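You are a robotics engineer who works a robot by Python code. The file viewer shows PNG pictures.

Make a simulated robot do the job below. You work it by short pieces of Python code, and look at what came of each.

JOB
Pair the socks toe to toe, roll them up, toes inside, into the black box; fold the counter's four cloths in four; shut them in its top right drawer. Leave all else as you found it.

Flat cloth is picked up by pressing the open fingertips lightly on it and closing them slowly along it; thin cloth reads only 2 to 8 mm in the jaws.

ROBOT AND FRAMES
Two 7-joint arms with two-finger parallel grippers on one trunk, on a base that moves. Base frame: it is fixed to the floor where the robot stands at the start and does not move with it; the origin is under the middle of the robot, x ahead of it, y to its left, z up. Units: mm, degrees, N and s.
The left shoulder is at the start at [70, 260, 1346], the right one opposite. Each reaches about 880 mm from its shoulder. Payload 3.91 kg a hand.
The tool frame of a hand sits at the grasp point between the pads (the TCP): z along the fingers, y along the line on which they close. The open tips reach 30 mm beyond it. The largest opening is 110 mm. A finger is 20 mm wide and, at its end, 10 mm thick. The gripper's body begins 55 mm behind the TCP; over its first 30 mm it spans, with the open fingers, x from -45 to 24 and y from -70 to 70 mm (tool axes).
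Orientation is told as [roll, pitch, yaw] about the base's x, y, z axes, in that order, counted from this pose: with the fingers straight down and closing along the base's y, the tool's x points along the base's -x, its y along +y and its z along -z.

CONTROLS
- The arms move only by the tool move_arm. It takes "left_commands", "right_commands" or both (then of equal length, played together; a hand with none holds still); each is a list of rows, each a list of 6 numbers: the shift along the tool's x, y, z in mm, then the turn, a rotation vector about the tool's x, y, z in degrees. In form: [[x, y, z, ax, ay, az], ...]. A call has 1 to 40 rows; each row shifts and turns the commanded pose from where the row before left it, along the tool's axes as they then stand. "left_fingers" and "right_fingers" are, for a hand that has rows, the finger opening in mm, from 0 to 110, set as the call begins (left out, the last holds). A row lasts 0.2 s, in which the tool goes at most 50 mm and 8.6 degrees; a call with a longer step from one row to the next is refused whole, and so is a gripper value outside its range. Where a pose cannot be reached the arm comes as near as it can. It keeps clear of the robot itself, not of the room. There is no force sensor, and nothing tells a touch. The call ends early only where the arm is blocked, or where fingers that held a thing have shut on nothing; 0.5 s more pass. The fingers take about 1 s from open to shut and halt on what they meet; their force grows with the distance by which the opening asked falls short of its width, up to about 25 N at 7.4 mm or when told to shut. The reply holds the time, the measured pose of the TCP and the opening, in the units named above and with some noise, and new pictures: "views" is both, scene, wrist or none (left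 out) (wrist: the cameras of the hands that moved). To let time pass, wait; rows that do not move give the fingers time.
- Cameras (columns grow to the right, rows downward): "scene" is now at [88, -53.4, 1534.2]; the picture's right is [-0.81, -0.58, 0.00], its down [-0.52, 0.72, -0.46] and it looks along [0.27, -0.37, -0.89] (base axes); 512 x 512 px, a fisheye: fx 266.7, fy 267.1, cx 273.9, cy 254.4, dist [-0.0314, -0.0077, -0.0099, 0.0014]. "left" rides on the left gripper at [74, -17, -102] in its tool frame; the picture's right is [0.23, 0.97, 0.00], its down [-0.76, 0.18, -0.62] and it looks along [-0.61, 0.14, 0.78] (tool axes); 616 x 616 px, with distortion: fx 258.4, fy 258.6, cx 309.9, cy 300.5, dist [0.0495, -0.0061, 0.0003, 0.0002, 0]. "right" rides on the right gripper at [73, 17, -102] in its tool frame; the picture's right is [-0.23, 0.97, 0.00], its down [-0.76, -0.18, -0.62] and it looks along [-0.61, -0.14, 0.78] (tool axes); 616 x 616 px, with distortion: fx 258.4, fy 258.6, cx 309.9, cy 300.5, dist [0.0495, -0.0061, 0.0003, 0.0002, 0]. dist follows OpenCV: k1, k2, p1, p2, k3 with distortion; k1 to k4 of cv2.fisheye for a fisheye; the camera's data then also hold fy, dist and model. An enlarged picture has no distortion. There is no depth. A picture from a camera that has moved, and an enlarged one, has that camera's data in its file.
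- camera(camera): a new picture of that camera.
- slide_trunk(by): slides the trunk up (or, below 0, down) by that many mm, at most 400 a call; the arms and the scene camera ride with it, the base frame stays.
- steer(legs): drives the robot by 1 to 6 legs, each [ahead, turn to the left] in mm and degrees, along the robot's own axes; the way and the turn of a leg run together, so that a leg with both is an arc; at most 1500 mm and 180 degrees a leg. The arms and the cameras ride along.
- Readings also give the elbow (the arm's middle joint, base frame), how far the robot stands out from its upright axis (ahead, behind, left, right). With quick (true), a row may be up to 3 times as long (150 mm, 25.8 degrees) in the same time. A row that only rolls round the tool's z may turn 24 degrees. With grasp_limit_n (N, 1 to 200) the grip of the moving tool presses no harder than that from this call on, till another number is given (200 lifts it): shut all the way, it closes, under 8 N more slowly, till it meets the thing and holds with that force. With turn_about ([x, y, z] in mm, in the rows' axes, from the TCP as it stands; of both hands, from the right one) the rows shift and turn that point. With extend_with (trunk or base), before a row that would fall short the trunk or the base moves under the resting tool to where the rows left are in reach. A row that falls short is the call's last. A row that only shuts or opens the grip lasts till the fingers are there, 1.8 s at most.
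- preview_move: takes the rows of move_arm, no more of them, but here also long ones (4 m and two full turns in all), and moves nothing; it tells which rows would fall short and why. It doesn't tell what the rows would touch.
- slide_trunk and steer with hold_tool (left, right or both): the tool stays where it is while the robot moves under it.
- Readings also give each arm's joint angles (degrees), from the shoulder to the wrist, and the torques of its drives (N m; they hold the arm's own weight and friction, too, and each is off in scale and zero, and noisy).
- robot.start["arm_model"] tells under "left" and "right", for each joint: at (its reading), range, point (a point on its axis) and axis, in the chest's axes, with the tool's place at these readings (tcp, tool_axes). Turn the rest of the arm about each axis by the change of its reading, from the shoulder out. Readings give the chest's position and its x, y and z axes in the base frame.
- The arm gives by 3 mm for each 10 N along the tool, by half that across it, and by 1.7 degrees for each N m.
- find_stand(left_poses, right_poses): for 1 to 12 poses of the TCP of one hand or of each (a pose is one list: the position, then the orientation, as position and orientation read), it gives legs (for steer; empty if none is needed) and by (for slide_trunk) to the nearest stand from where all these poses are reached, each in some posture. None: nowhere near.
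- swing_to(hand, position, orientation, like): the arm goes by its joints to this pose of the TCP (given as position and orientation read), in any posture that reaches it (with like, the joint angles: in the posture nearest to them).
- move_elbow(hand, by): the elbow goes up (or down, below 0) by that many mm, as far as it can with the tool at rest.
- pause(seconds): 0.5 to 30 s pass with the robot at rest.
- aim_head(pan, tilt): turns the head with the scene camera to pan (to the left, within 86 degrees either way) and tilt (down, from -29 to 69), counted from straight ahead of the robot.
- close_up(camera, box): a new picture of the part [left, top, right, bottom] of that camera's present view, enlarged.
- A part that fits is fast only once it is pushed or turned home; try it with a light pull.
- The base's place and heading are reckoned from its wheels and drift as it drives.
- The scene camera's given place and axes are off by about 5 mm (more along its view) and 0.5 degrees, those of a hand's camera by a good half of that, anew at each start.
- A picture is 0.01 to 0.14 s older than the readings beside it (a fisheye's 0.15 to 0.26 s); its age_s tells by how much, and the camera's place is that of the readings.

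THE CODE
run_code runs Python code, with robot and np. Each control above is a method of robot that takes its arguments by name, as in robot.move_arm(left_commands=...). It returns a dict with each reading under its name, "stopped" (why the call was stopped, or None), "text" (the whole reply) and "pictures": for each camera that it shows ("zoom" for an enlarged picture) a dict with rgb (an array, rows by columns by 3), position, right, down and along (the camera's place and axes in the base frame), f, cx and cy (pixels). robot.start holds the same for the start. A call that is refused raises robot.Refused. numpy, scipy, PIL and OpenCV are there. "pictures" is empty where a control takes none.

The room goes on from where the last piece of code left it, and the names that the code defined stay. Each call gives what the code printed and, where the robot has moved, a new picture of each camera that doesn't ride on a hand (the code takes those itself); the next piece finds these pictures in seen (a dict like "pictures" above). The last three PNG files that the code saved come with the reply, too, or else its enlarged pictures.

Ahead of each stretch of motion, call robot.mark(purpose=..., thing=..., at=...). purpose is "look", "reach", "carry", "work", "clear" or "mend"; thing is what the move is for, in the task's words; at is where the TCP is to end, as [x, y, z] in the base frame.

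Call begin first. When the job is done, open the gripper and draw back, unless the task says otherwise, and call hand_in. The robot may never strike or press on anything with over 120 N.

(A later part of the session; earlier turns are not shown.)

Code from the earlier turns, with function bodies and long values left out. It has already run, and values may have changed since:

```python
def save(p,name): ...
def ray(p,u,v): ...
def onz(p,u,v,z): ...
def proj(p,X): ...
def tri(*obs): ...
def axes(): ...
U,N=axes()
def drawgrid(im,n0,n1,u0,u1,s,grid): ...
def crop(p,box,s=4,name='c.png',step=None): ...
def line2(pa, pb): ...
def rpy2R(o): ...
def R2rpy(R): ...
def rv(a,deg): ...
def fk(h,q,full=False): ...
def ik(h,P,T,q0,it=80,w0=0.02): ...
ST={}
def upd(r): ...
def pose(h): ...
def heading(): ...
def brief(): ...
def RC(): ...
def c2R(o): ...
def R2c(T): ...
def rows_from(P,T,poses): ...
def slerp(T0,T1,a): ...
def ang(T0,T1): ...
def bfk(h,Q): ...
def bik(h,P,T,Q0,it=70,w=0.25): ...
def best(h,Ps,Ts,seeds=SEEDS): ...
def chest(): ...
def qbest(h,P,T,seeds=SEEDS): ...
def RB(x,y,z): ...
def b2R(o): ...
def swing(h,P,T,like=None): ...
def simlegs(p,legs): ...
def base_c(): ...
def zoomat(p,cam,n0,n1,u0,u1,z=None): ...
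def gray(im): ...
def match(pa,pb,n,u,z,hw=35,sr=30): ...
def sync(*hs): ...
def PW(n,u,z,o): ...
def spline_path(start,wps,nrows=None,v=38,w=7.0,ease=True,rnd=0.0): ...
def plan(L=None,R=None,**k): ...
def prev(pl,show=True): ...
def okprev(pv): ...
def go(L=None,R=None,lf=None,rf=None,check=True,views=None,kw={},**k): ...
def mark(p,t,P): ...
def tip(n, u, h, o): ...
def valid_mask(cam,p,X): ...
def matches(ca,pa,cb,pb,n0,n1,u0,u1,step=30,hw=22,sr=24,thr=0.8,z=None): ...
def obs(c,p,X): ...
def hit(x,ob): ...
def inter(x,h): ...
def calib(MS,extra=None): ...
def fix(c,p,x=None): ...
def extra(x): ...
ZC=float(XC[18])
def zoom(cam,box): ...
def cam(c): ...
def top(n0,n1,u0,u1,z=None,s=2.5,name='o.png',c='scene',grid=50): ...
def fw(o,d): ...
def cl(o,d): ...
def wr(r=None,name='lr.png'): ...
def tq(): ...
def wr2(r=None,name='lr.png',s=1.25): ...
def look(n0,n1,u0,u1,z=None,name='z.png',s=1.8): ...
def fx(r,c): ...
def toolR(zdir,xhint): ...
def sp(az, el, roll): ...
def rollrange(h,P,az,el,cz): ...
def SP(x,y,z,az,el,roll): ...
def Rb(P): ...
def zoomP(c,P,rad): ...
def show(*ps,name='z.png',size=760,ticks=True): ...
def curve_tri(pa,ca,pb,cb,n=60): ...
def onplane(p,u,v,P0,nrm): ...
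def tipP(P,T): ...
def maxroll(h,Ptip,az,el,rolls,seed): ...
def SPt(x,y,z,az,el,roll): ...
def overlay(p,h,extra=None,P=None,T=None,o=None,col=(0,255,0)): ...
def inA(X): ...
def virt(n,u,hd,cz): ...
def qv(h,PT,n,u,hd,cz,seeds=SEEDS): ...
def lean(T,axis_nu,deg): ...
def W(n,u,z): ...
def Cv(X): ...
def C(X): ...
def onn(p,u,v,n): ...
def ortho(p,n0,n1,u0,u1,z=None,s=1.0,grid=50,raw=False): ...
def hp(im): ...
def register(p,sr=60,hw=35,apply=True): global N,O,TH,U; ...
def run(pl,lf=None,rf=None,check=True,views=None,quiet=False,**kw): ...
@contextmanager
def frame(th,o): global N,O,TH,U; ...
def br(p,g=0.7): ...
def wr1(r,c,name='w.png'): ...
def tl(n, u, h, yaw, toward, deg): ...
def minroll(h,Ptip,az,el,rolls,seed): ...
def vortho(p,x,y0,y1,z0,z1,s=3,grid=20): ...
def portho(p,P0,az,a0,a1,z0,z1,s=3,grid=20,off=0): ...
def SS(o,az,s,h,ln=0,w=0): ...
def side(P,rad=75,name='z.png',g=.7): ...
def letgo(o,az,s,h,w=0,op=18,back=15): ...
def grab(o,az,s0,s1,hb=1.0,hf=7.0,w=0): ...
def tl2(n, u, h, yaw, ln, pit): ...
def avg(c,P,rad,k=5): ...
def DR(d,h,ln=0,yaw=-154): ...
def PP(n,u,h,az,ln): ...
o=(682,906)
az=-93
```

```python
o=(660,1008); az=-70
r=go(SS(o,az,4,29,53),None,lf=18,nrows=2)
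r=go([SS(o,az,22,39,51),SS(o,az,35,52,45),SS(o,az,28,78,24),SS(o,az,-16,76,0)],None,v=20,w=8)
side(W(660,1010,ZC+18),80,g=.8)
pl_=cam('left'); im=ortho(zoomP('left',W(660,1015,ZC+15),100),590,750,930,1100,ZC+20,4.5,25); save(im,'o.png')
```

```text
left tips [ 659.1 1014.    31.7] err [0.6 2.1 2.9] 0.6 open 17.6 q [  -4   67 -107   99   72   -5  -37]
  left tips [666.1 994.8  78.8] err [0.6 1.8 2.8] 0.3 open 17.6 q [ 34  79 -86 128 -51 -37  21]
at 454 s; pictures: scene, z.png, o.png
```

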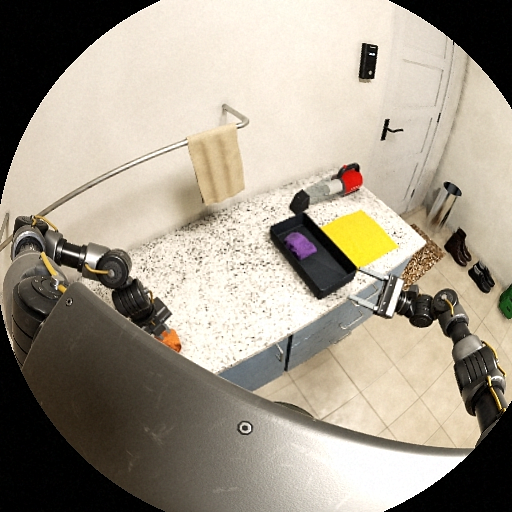

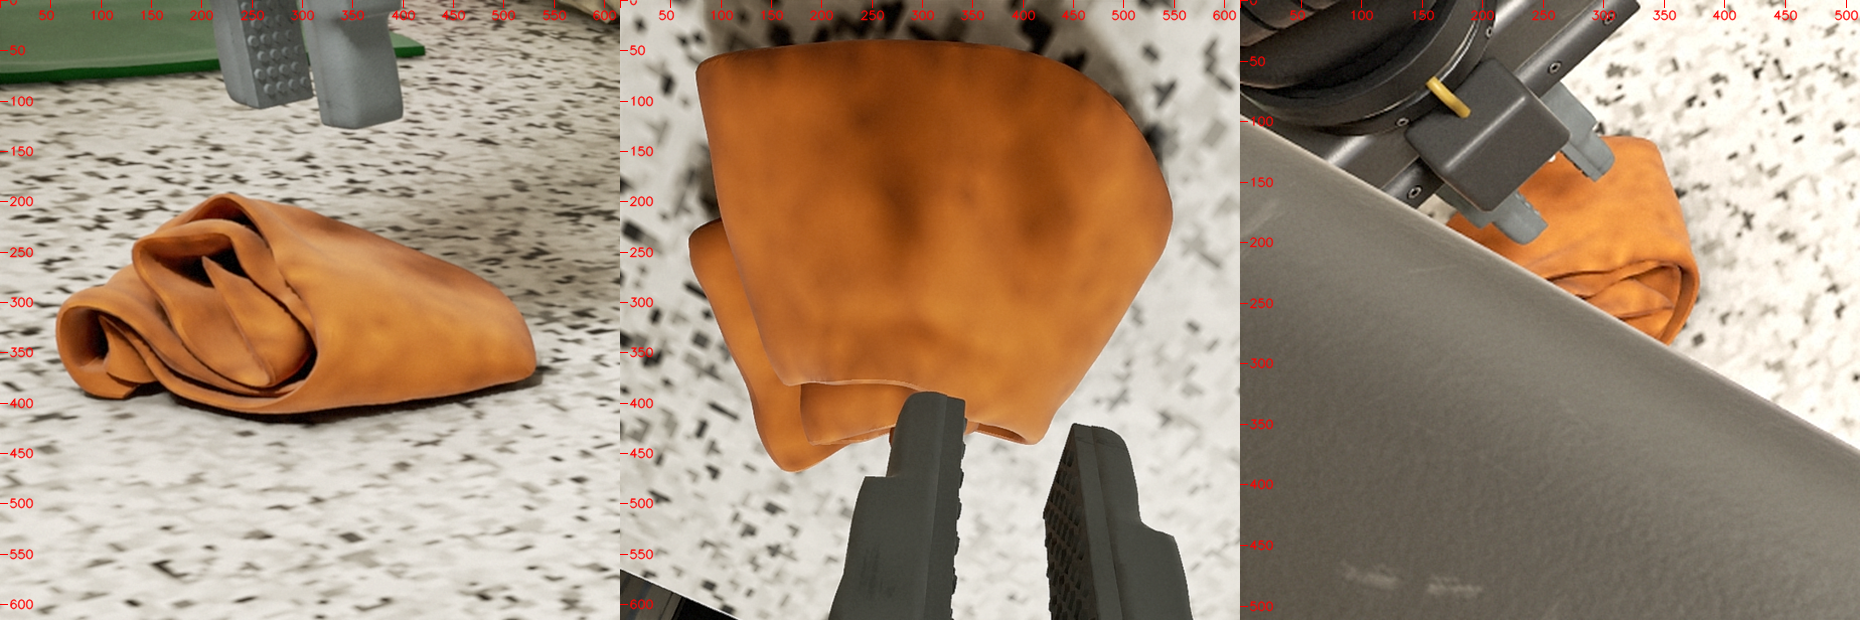

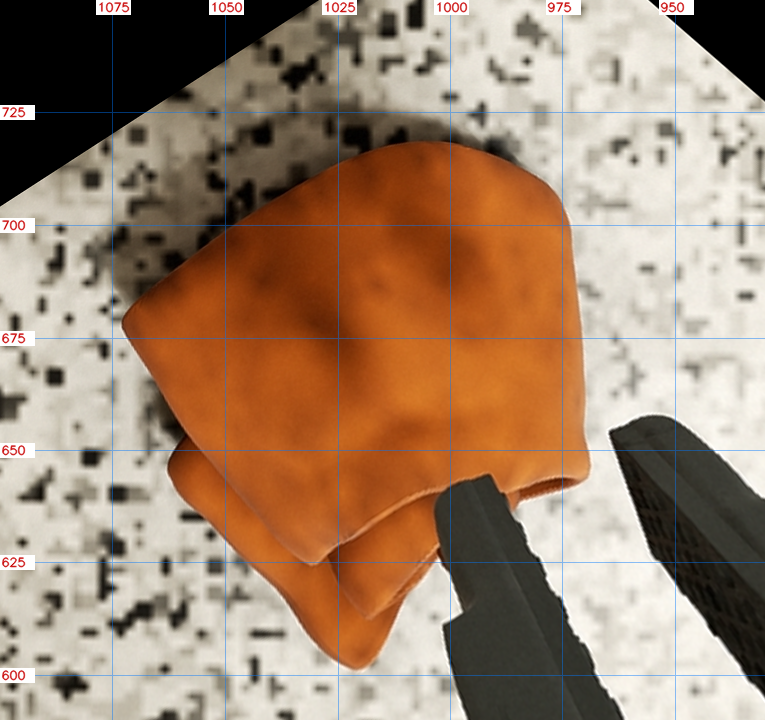

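```python
o=(670,971); az=-78
mark('reach','orange sock pair',SS(o,az,25,8))
r=grab(o,az,-10,56,hb=-0.3,hf=13.0)
side(W(662,1015,ZC+18),80,g=.8,name='a.png')
if ST['left_opening']>9:
    mark('carry','orange sock pair',tl(600,440,30,-270,180,15))
    r=go([SS(o,az,48,50,4),SS(o,az,30,120,8)],None,v=25)
P,T=pose('left'); side(P+50*T[:,2],100,g=.8)
```

```text
left tips [665.6 996.    8.9] err [0.4 2.3 2.5] 0.4 open 66.0 q [ 34  66 -87 112 -60 -33  16]
  left tips [ 659.7 1022.6   15.2] err [0.  2.5 3.2] 0.5 open 19.6 q [ 28  73 -88 117 -46 -37   8]
  left tips [ 663.9 1002.3  122.8] err [0.3 1.6 2.9] 0.7 open 10.4 q [ 28  89 -83 136 -36 -37   3]
at 461 s; pictures: scene, a.png, z.png
```

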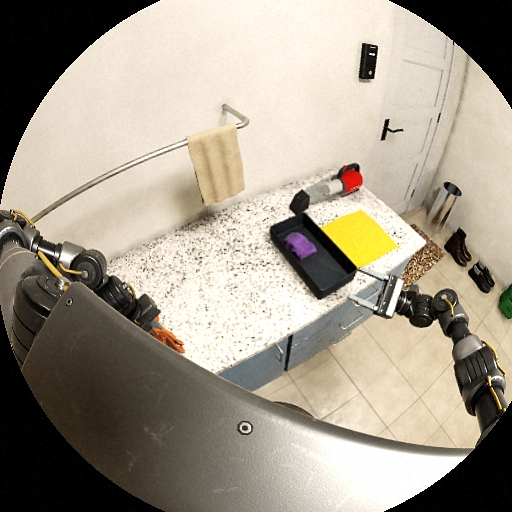

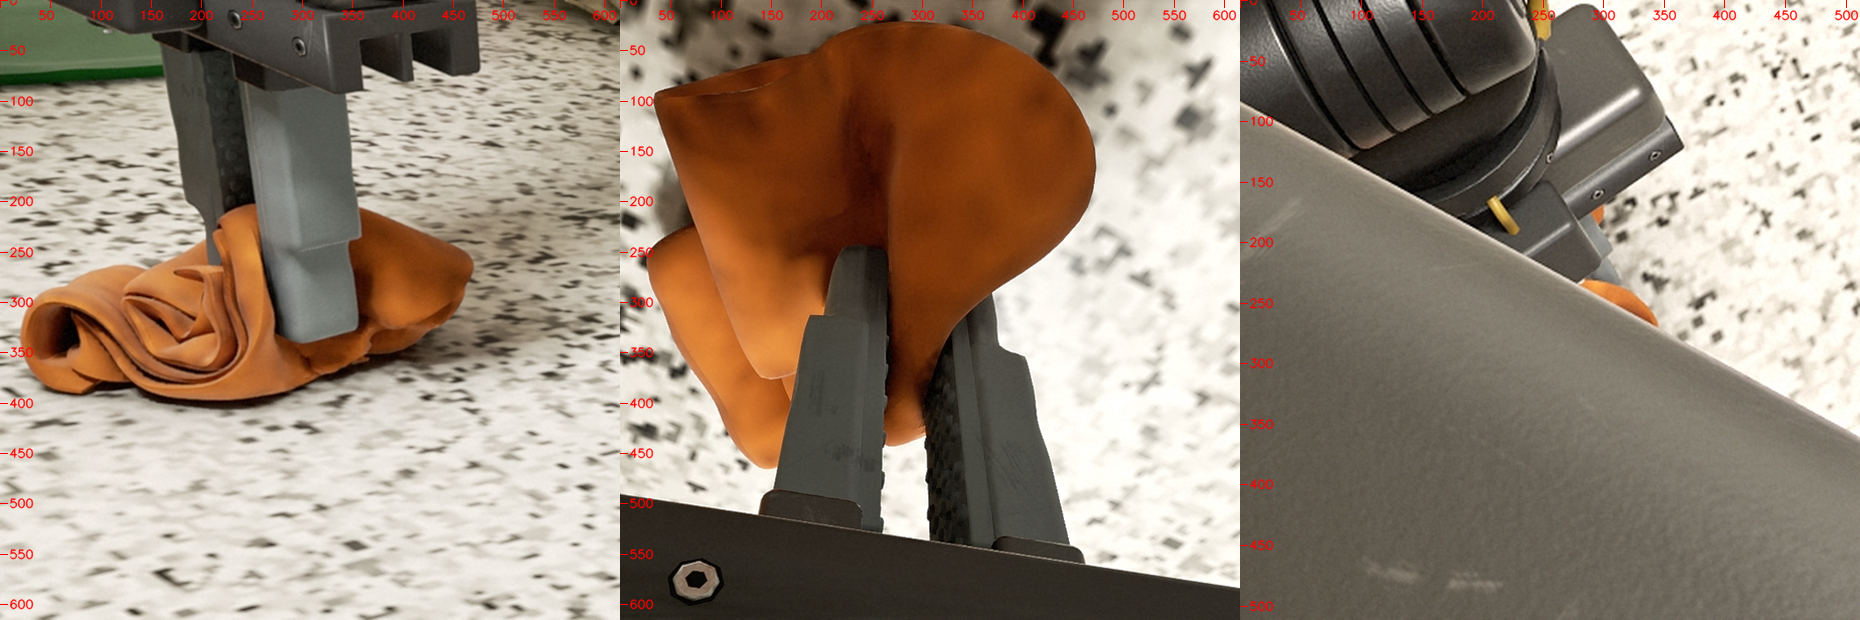

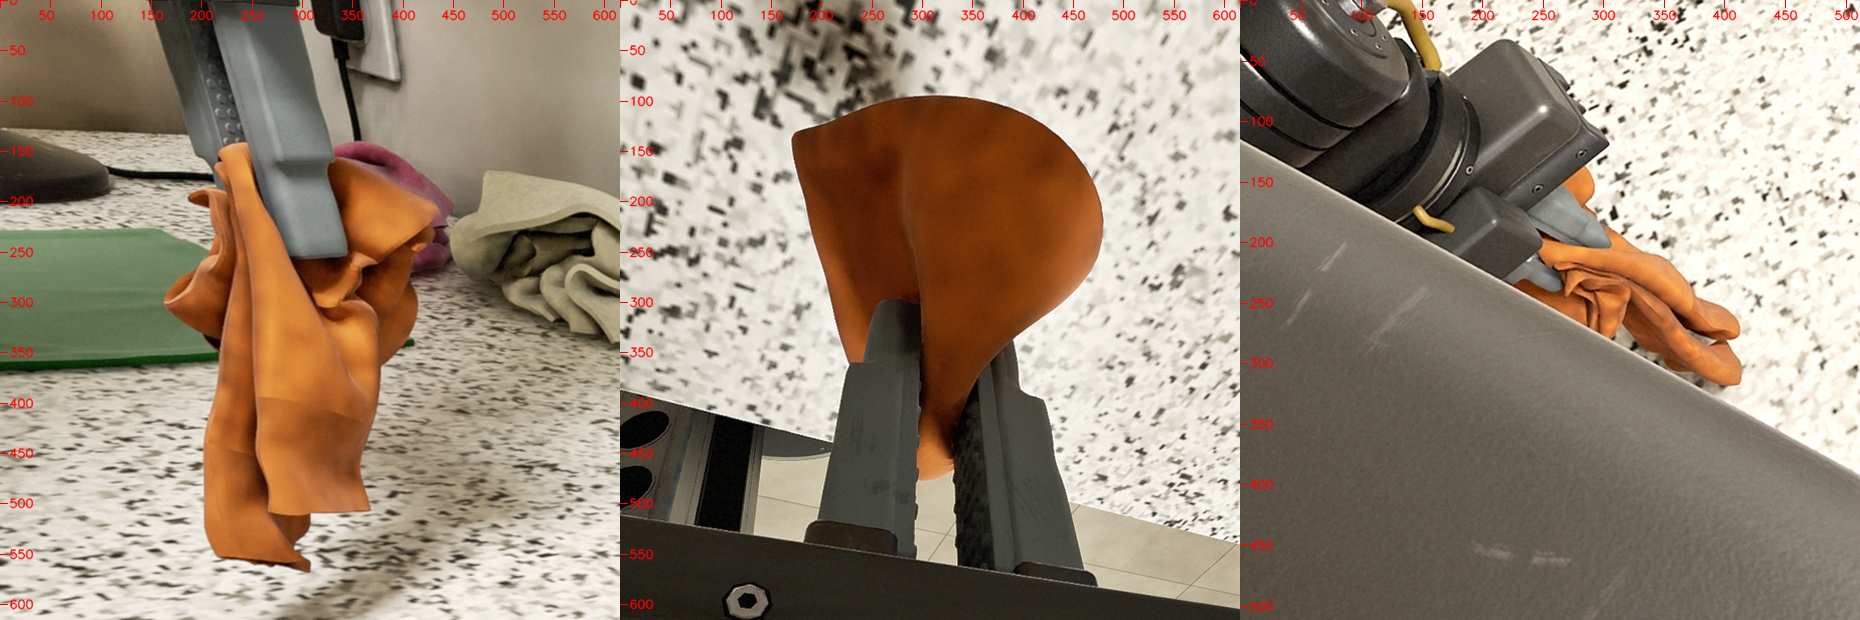

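```python
wp=[tl(672,880,175,-195,-70,10),tl(675,650,235,-240,-70,10),tl2(675,440,250,-270,0,10)]
pl=plan(wp,None,v=45,w=8); pv=prev(pl,False); print(len(pl['left']),pv['text'][:150])
n0,u0=base_c()[:2]
poses=[tl2(675,440,115,-270,0,10),tl2(602,440,38,-270,-15,10),tl2(640,440,22,-270,-15,10),tl2(760,445,8,-270,0,12),tl2(850,440,35,-270,15,14)]
for cz in (1310,1280):
    Q,mg=qv('left',poses,n0,u0,-56.1,cz); print(cz,np.round(mg,1))
r=run(pl)
r=upd(robot.slide_trunk(by=-125)); sync(); brief()
P,T=pose('left'); side(P+75*T[:,2],110,g=.7)
z=top(520,950,250,750,z=ZC+30,s=2)
```

```text
16 every row is in reach
1310 [ 7.  18.9  8.5 10.9 15.2]
1280 [ 1.9 17.4 17.6 21.9 14.2]
  left tips [673.5 440.6 249.2] err [-1.5  0.5 -0.8] 0.4 open 10.0 q [  94    9 -114   59  -63   12  -70]
t 466.9 stop None base [189.8 928.9] -56.1 chest z 1297.8 out [750.0, 280.0, 370.0, 410.0]
left nuz [673.3 446.  995.9] rpy [ 0.   9.8 89.8] open 10.0 q [  94.     9.2 -111.9   58.4  -64.1   11.4  -71.4] elb [ 678.8  722.8 1313. ]
right nuz [463.3 468.9 899.9] rpy [102.9  67.3 -44.1] open 69.6 q [ 41.3  13.9 -48.   44.1 -63.2  48.2 157.7] elb [  98.5  472.  1031. ]
at 467 s; pictures: scene, z.png, o.png
```

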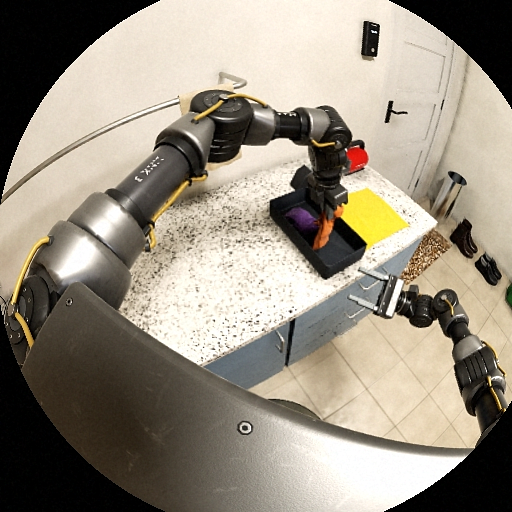

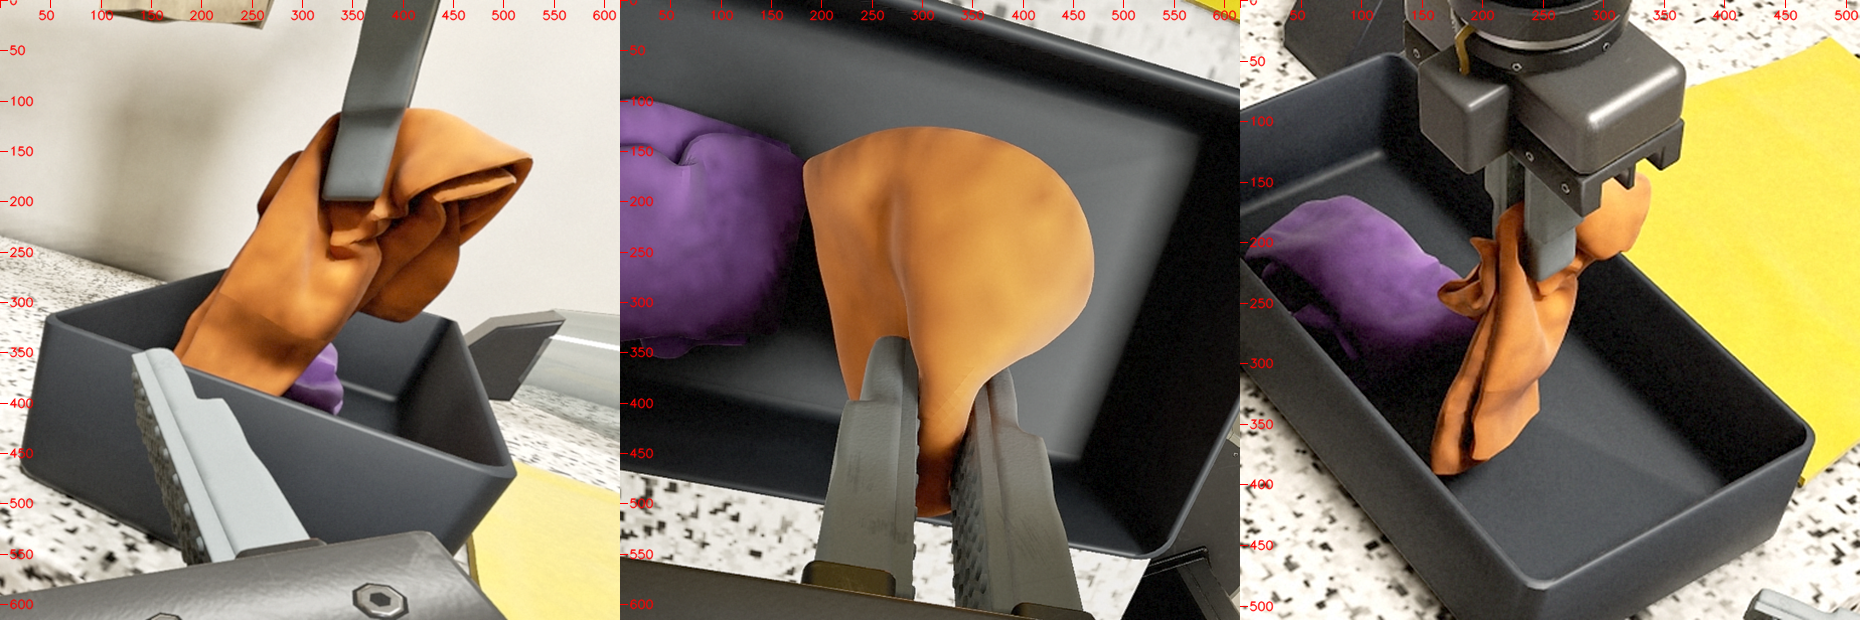

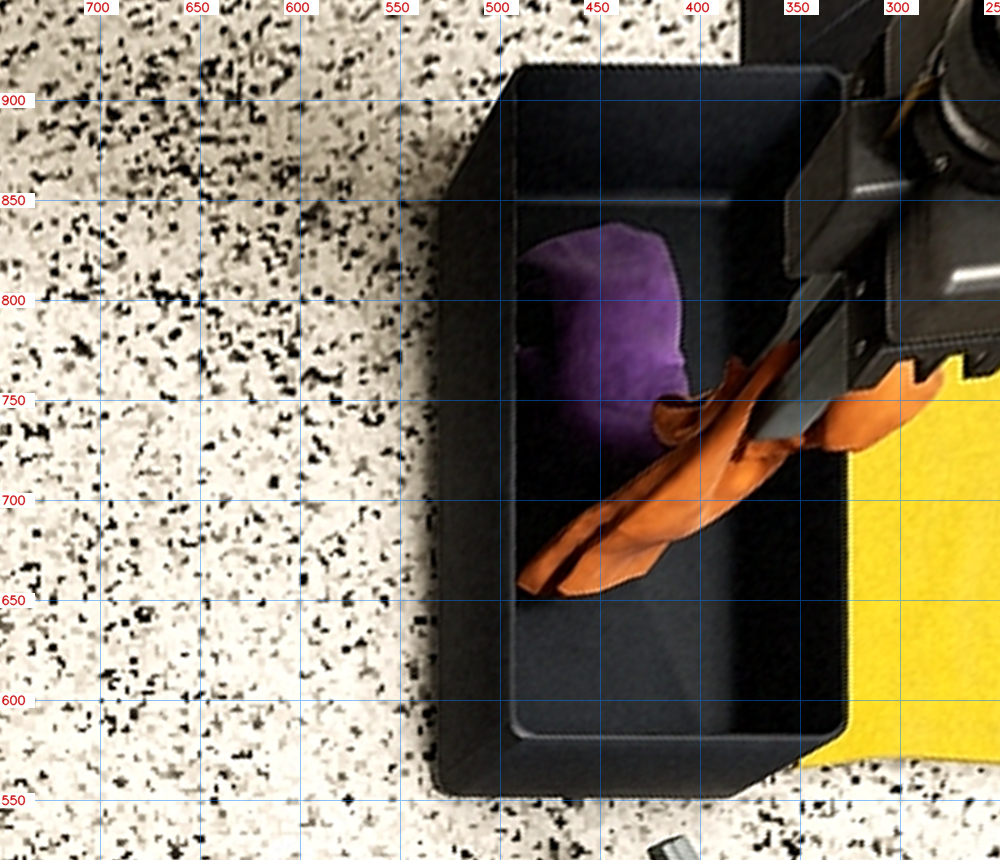

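```python
pit=10
r=go([tl2(692,436,103,-270,-3,pit),tl2(672,436,84,-270,-6,pit),tl2(640,438,60,-270,-12,pit),tl2(616,440,42,-270,-18,pit)],None,v=16,w=6)
P,T=pose('left'); side(P+40*T[:,2]+N*15,95,g=.6)
```

```text
left tips [616.6 440.4  40.9] err [ 0.7  0.4 -1.1] 0.1 open 10.0 q [  83    7 -110   47  -56   25  -79]
at 470 s; pictures: scene, z.png
```

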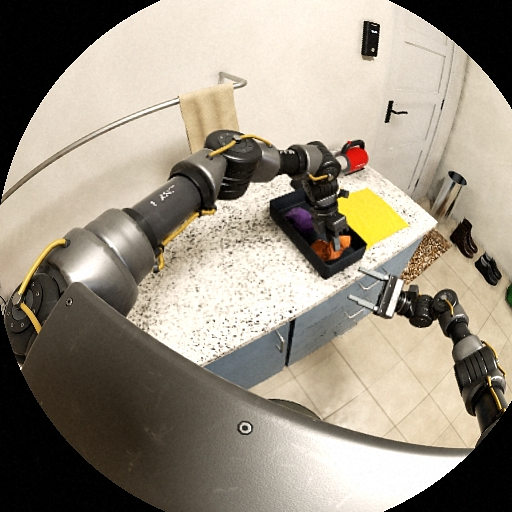

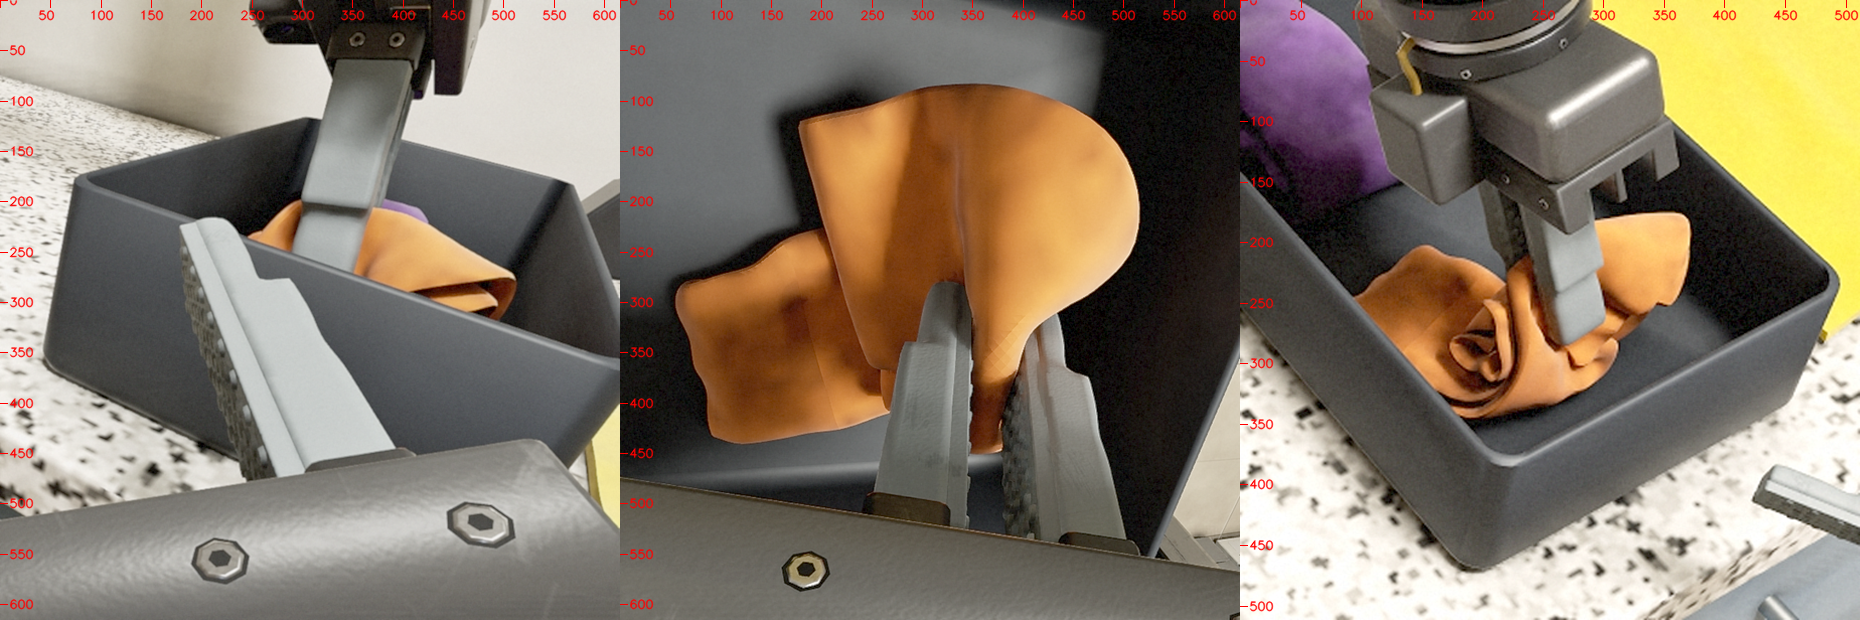

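```python
r=go([tl2(634,444,50,-266,-24,pit),tl2(658,451,42,-262,-34,pit),tl2(668,454,32,-260,-39,pit)],None,v=12,w=6)
P,T=pose('left'); side(W(655,445,ZC+25),95,g=.6)
```

```text
Traceback (most recent call last):
  File "code159", line 1, in <module>
    r=go([tl2(634,444,50,-266,-24,pit),tl2(658,451,42,-262,-34,pit),tl2(668,454,32,-260,-39,pit)],None,v=12,w=6)
  File "code18", line 44, in go
    def go(L=None,R=None,lf=None,rf=None,check=True,views=None,kw={},**k): return run(plan(L,R,**k),lf,rf,check,views,**kw)
                                                                                  ~~~^^^^^^^^^^^^^^^^^^^^^^^^^^^^^^^^^^^^^^
  File "code63", line 45, in run
    if not okprev(pv): raise RuntimeError(pv['text'])
                       ^^^^^^^^^^^^^^^^^^^^^^^^^^^^^^
RuntimeError: left hand would fall short: row 7 (row 7: joint 3 at its end (1 is at the shoulder); short by 5.0 mm and 2.0 degrees; the last pose is in reach with the trunk moved by -50.0 mm; with extend_with the robot looks for a place from which the rows are in reach)
at 470 s; pictures: scene
```

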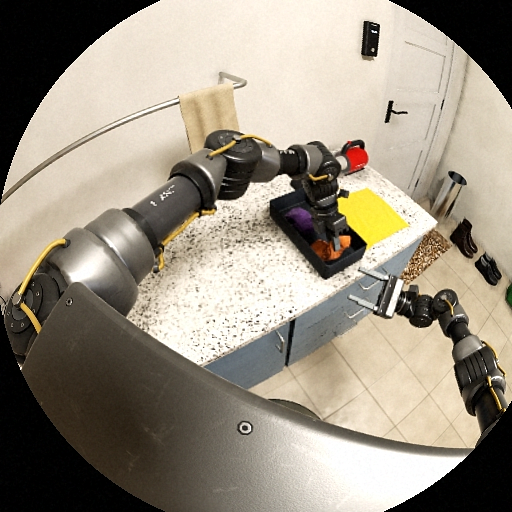

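```python
for pt,l in [(14,-37),(17,-37),(20,-36),(17,-33)]:
    wp=[tl2(634,444,50,-266,-24,12),tl2(658,451,42,-262,l+4,pt-1),tl2(668,454,33,-260,l,pt),tl2(690,457,31,-260,l+8,pt),tl2(700,458,34,-260,-20,pt),tl2(700,458,90,-265,-10,pt)]
    pv=prev(plan(wp,None,v=14,w=6),False); print(pt,l,pv['text'][:110])
```

```text
14 -37 every row is in reach
17 -37 every row is in reach
20 -36 every row is in reach
17 -33 every row is in reach
at 470 s; pictures: scene
```

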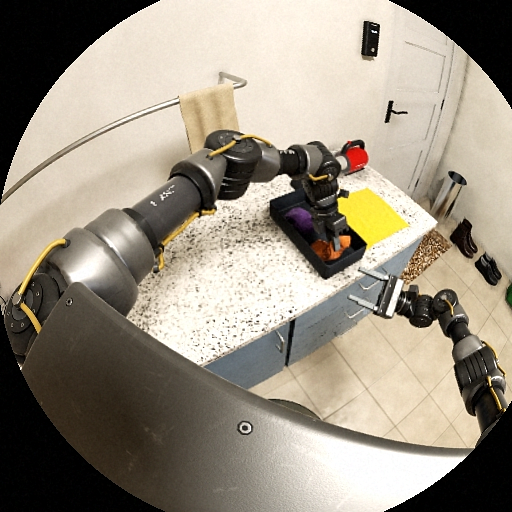

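```python
pt=15
r=go([tl2(634,443,50,-268,-24,12),tl2(658,446,43,-266,-32,14),tl2(668,447,34,-265,-36,pt)],None,v=12,w=6)
side(W(655,445,ZC+25),95,g=.6)
```

```text
left tips [668.2 447.   32.7] err [ 0.2  0.1 -1.3] 0.2 open 9.2 q [  75    3 -134   14  -28   72  -69]
at 471 s; pictures: scene, z.png
```

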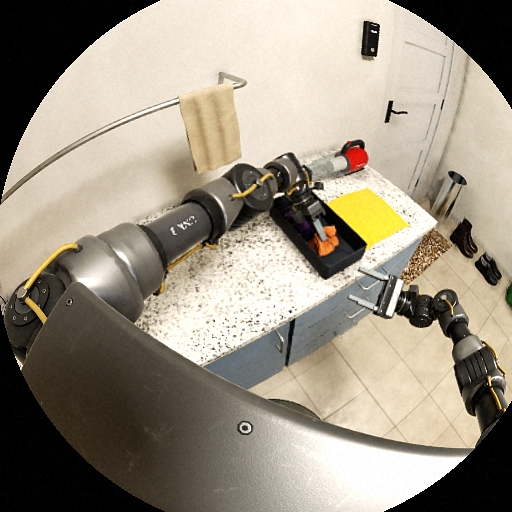

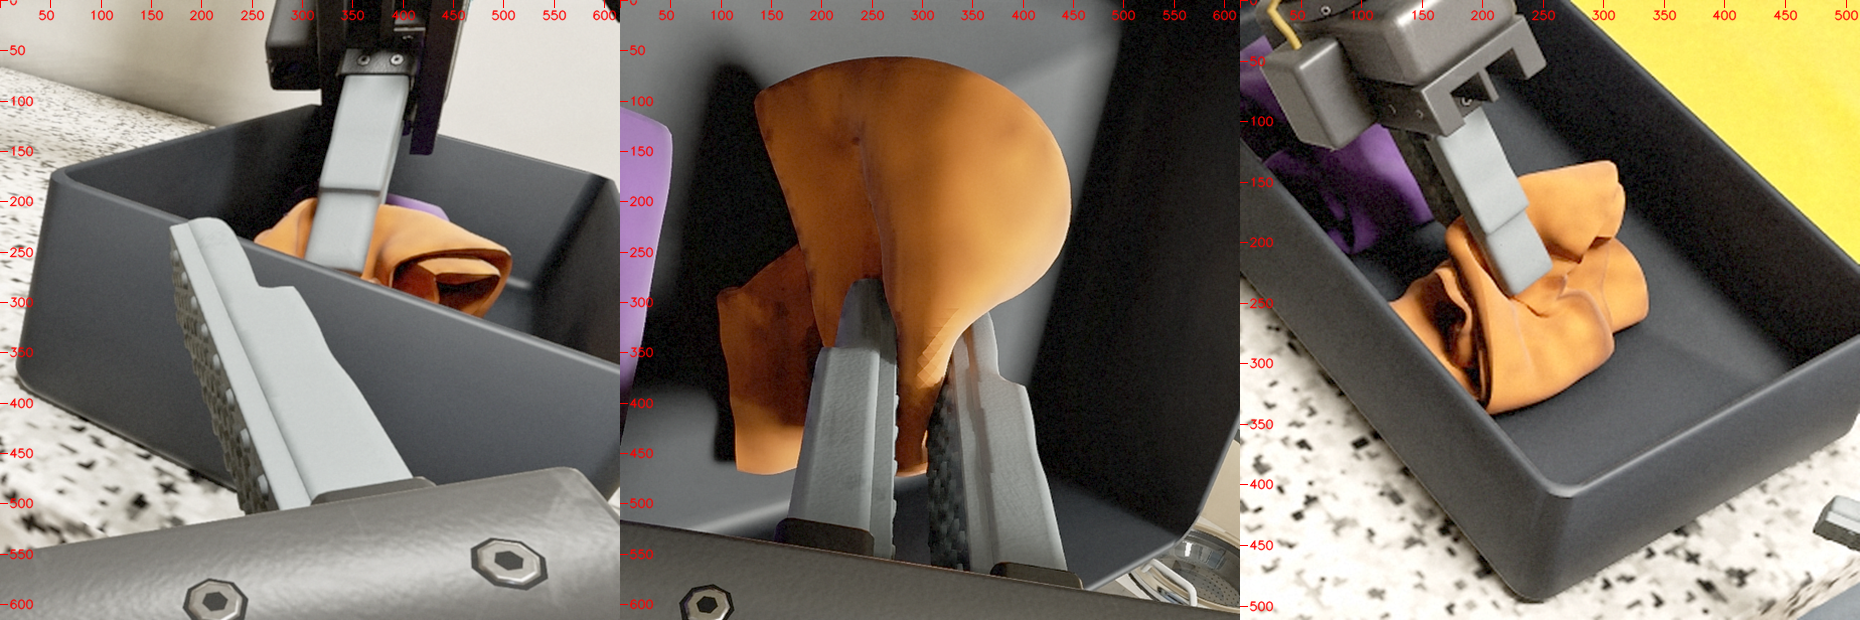

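```python
mark('clear','orange sock pair',tl2(740,447,100,-270,0,12))
r=go([tl2(686,447,31,-265,-29,pt),tl2(696,447,31,-265,-21,pt)],None,lf=52,nrows=5)
side(W(665,445,ZC+25),95,g=.6,name='a.png')
r=go([tl2(702,447,62,-268,-14,pt),tl2(730,447,105,-270,-4,13)],None,v=20)
side(W(720,445,ZC+25),130,g=.6)
z=top(560,900,340,540,z=ZC+25,s=2.8,name='o.png')
```

```text
left tips [696.1 446.7  29.7] err [ 0.2 -0.4 -1.4] 0.3 open 52.0 q [  81    8 -120   32  -47   42  -82]
  left tips [730.5 447.  103.4] err [ 0.5  0.1 -1.6] 0.1 open 52.0 q [  92   14 -116   52  -56   19  -79]
at 474 s; pictures: scene, a.png, z.png, o.png
```

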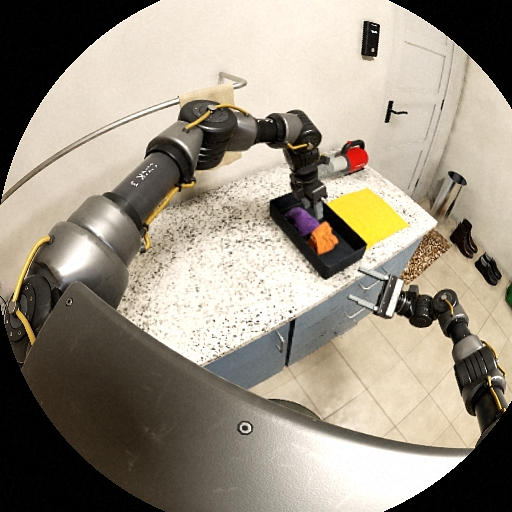

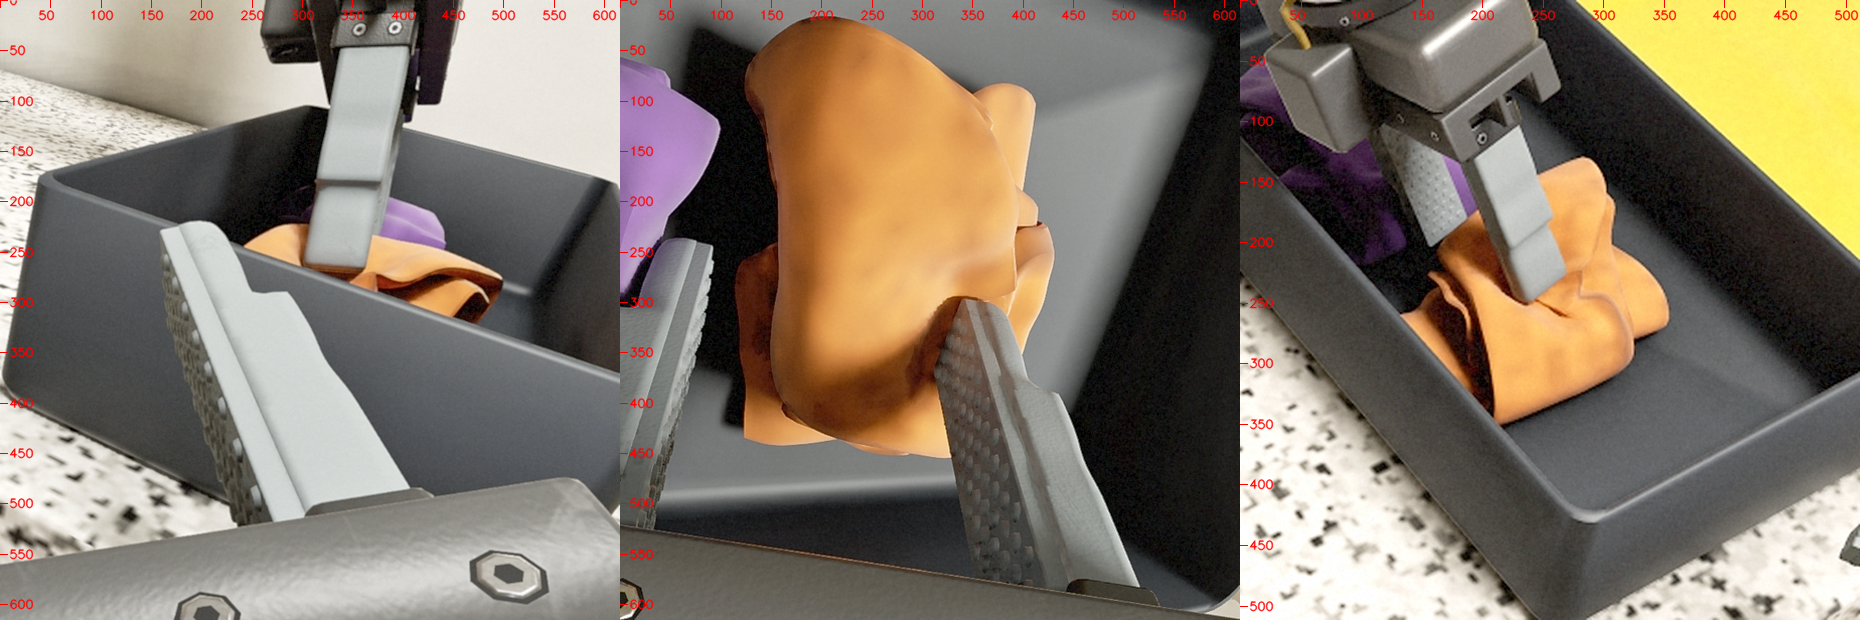

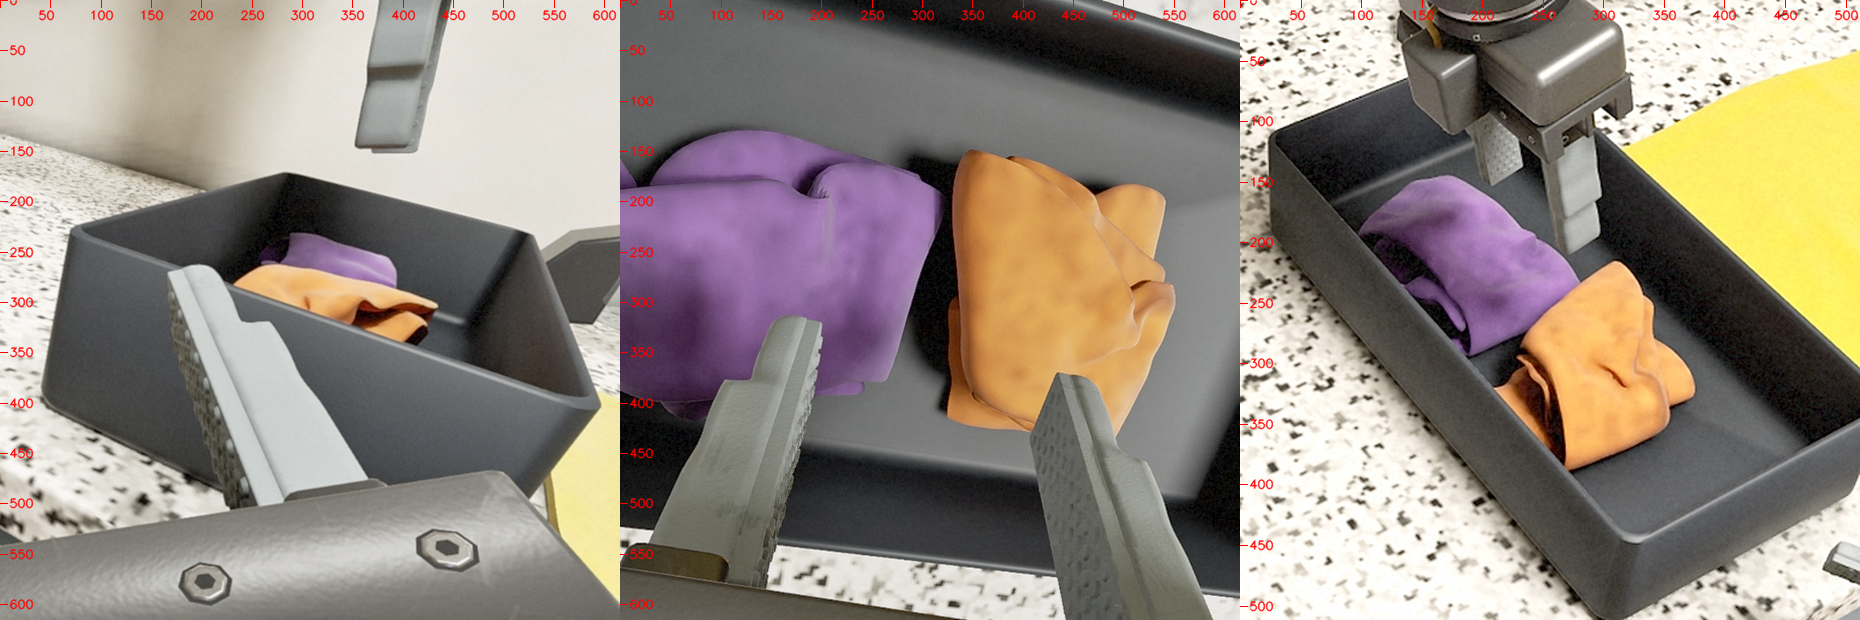

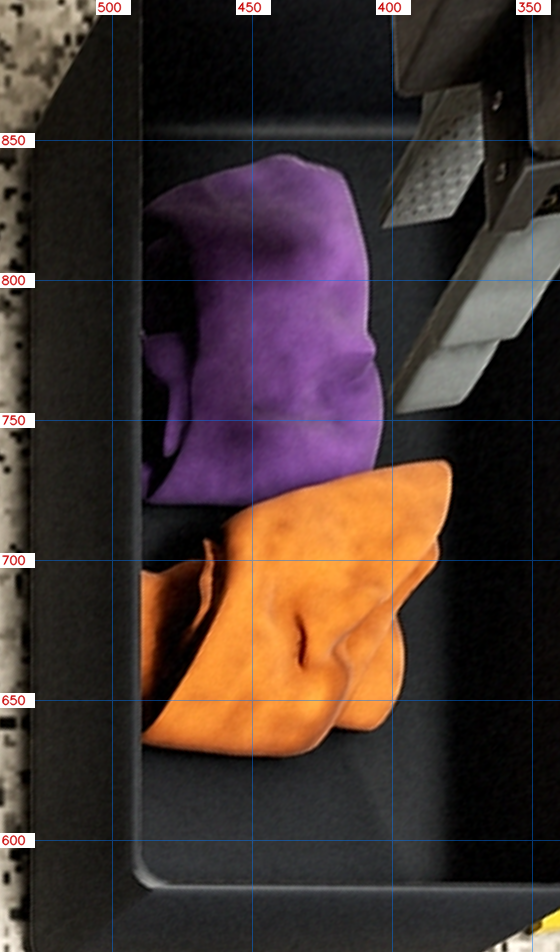

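```python
zz=zoomP('left',W(745,445,ZC+20),140)
save(np.hstack([ortho(br(zz,.6),620,880,360,520,ZC+15,3.6,20),ortho(br(zz,.6),620,880,360,520,ZC+35,3.6,20)]),'o.png'); print(C(zz['position'])-[0,0,ZC])
```

```text
[758.3 398.1 246.7]
at 474 s; pictures: o.png
```

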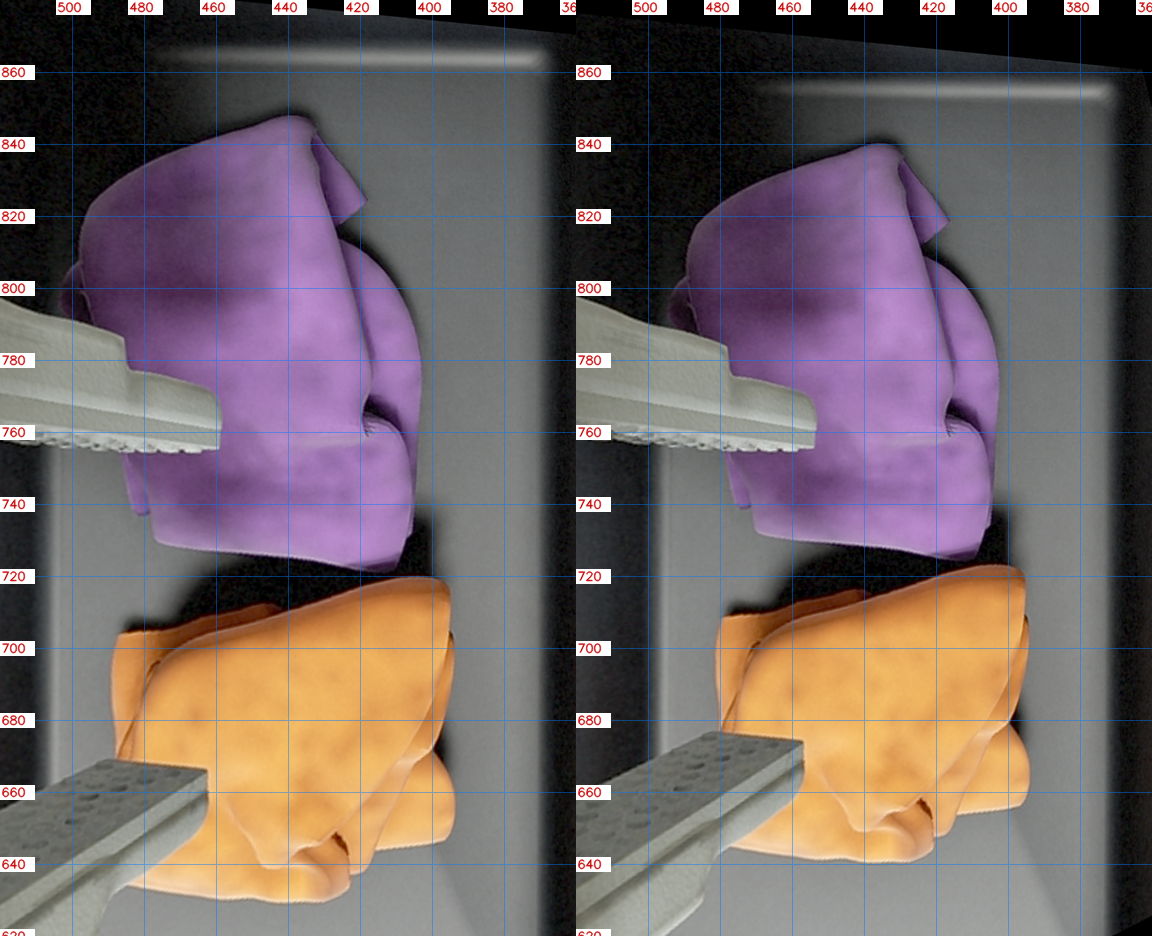

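```python
Y=-268
seq=[tl2(754,449,45,Y,0,11),tl2(754,449,9,Y,7,11),tl2(778,449,12,Y,4,11),tl2(778,445,100,Y,4,11),tl2(782,440,68,Y,8,12),tl2(815,440,48,Y,14,13),tl2(845,440,34,Y,20,14),tl2(828,440,38,Y,28,12),tl2(806,440,32,Y,36,11),tl2(778,440,30,Y,21,11),tl2(770,440,100,Y,10,11)]
pv=prev(plan(seq,None,v=25,w=8),False); print(pv['text'][:300])
```

```text
every row is in reach
at 474 s; pictures: scene
```

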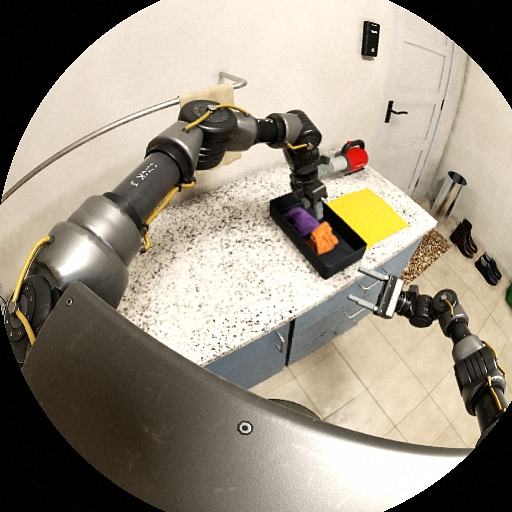

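```python
mark('mend','purple sock pair',tl2(778,449,12,Y,4,11))
r=go([tl2(754,450,58,Y,0,11),tl2(755,450,28,Y,2,11),tl2(754,450,10.5,Y,6,11)],None,lf=62,v=18)
side(W(755,445,ZC+20),85,g=.55)
```

```text
left tips [754.5 449.5  11. ] err [ 0.4 -0.5  0.5] 0.4 open 62.4 q [  82    7 -123   40  -51   12  -78]
at 476 s; pictures: scene, z.png
```

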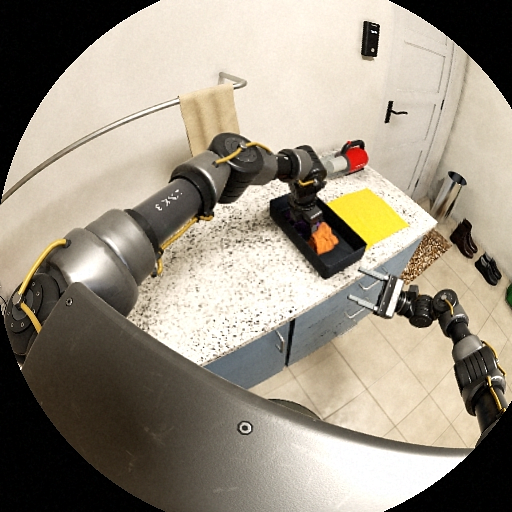

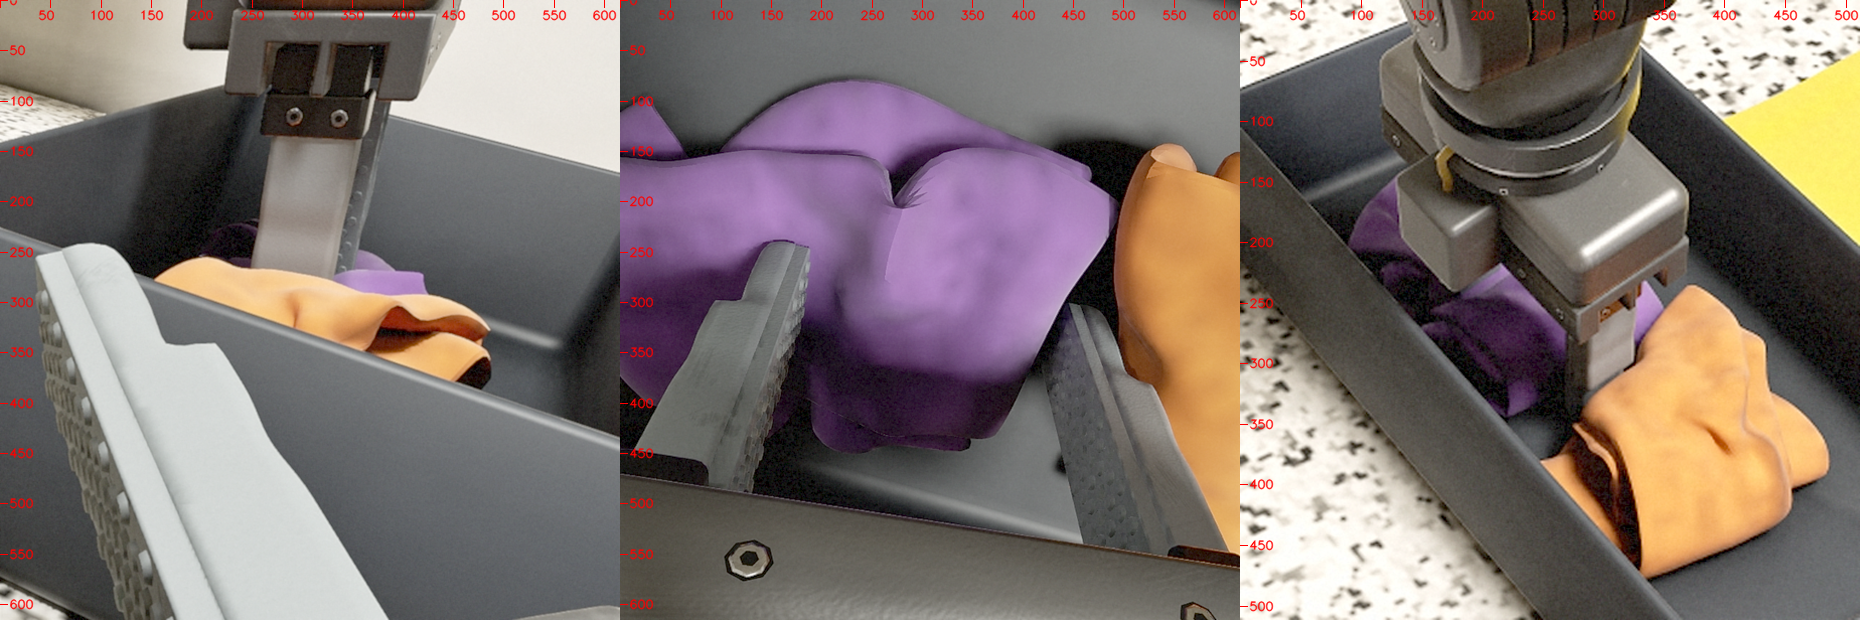

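```python
r=go([tl2(768,450,10.5,Y,6,11),tl2(778,450,13,Y,4,11)],None,lf=0,nrows=6,ease=False,kw=dict(grasp_limit_n=20))
side(W(780,445,ZC+25),85,g=.55,name='a.png')
r=go([tl2(781,448,55,Y,4,11),tl2(783,445,118,Y,4,11)],None,v=22)
P,T=pose('left'); side(P+55*T[:,2],95,g=.55)
```

```text
left tips [778.6 449.6  13.6] err [ 0.4 -0.4  0.6] 0.5 open 14.8 q [  81    5 -126   30  -50   21  -82]
  left tips [783.1 445.4 116.7] err [-0.   0.4 -1.3] 0.2 open 14.0 q [  93    9 -122   41  -59   21  -81]
at 481 s; pictures: scene, a.png, z.png
```

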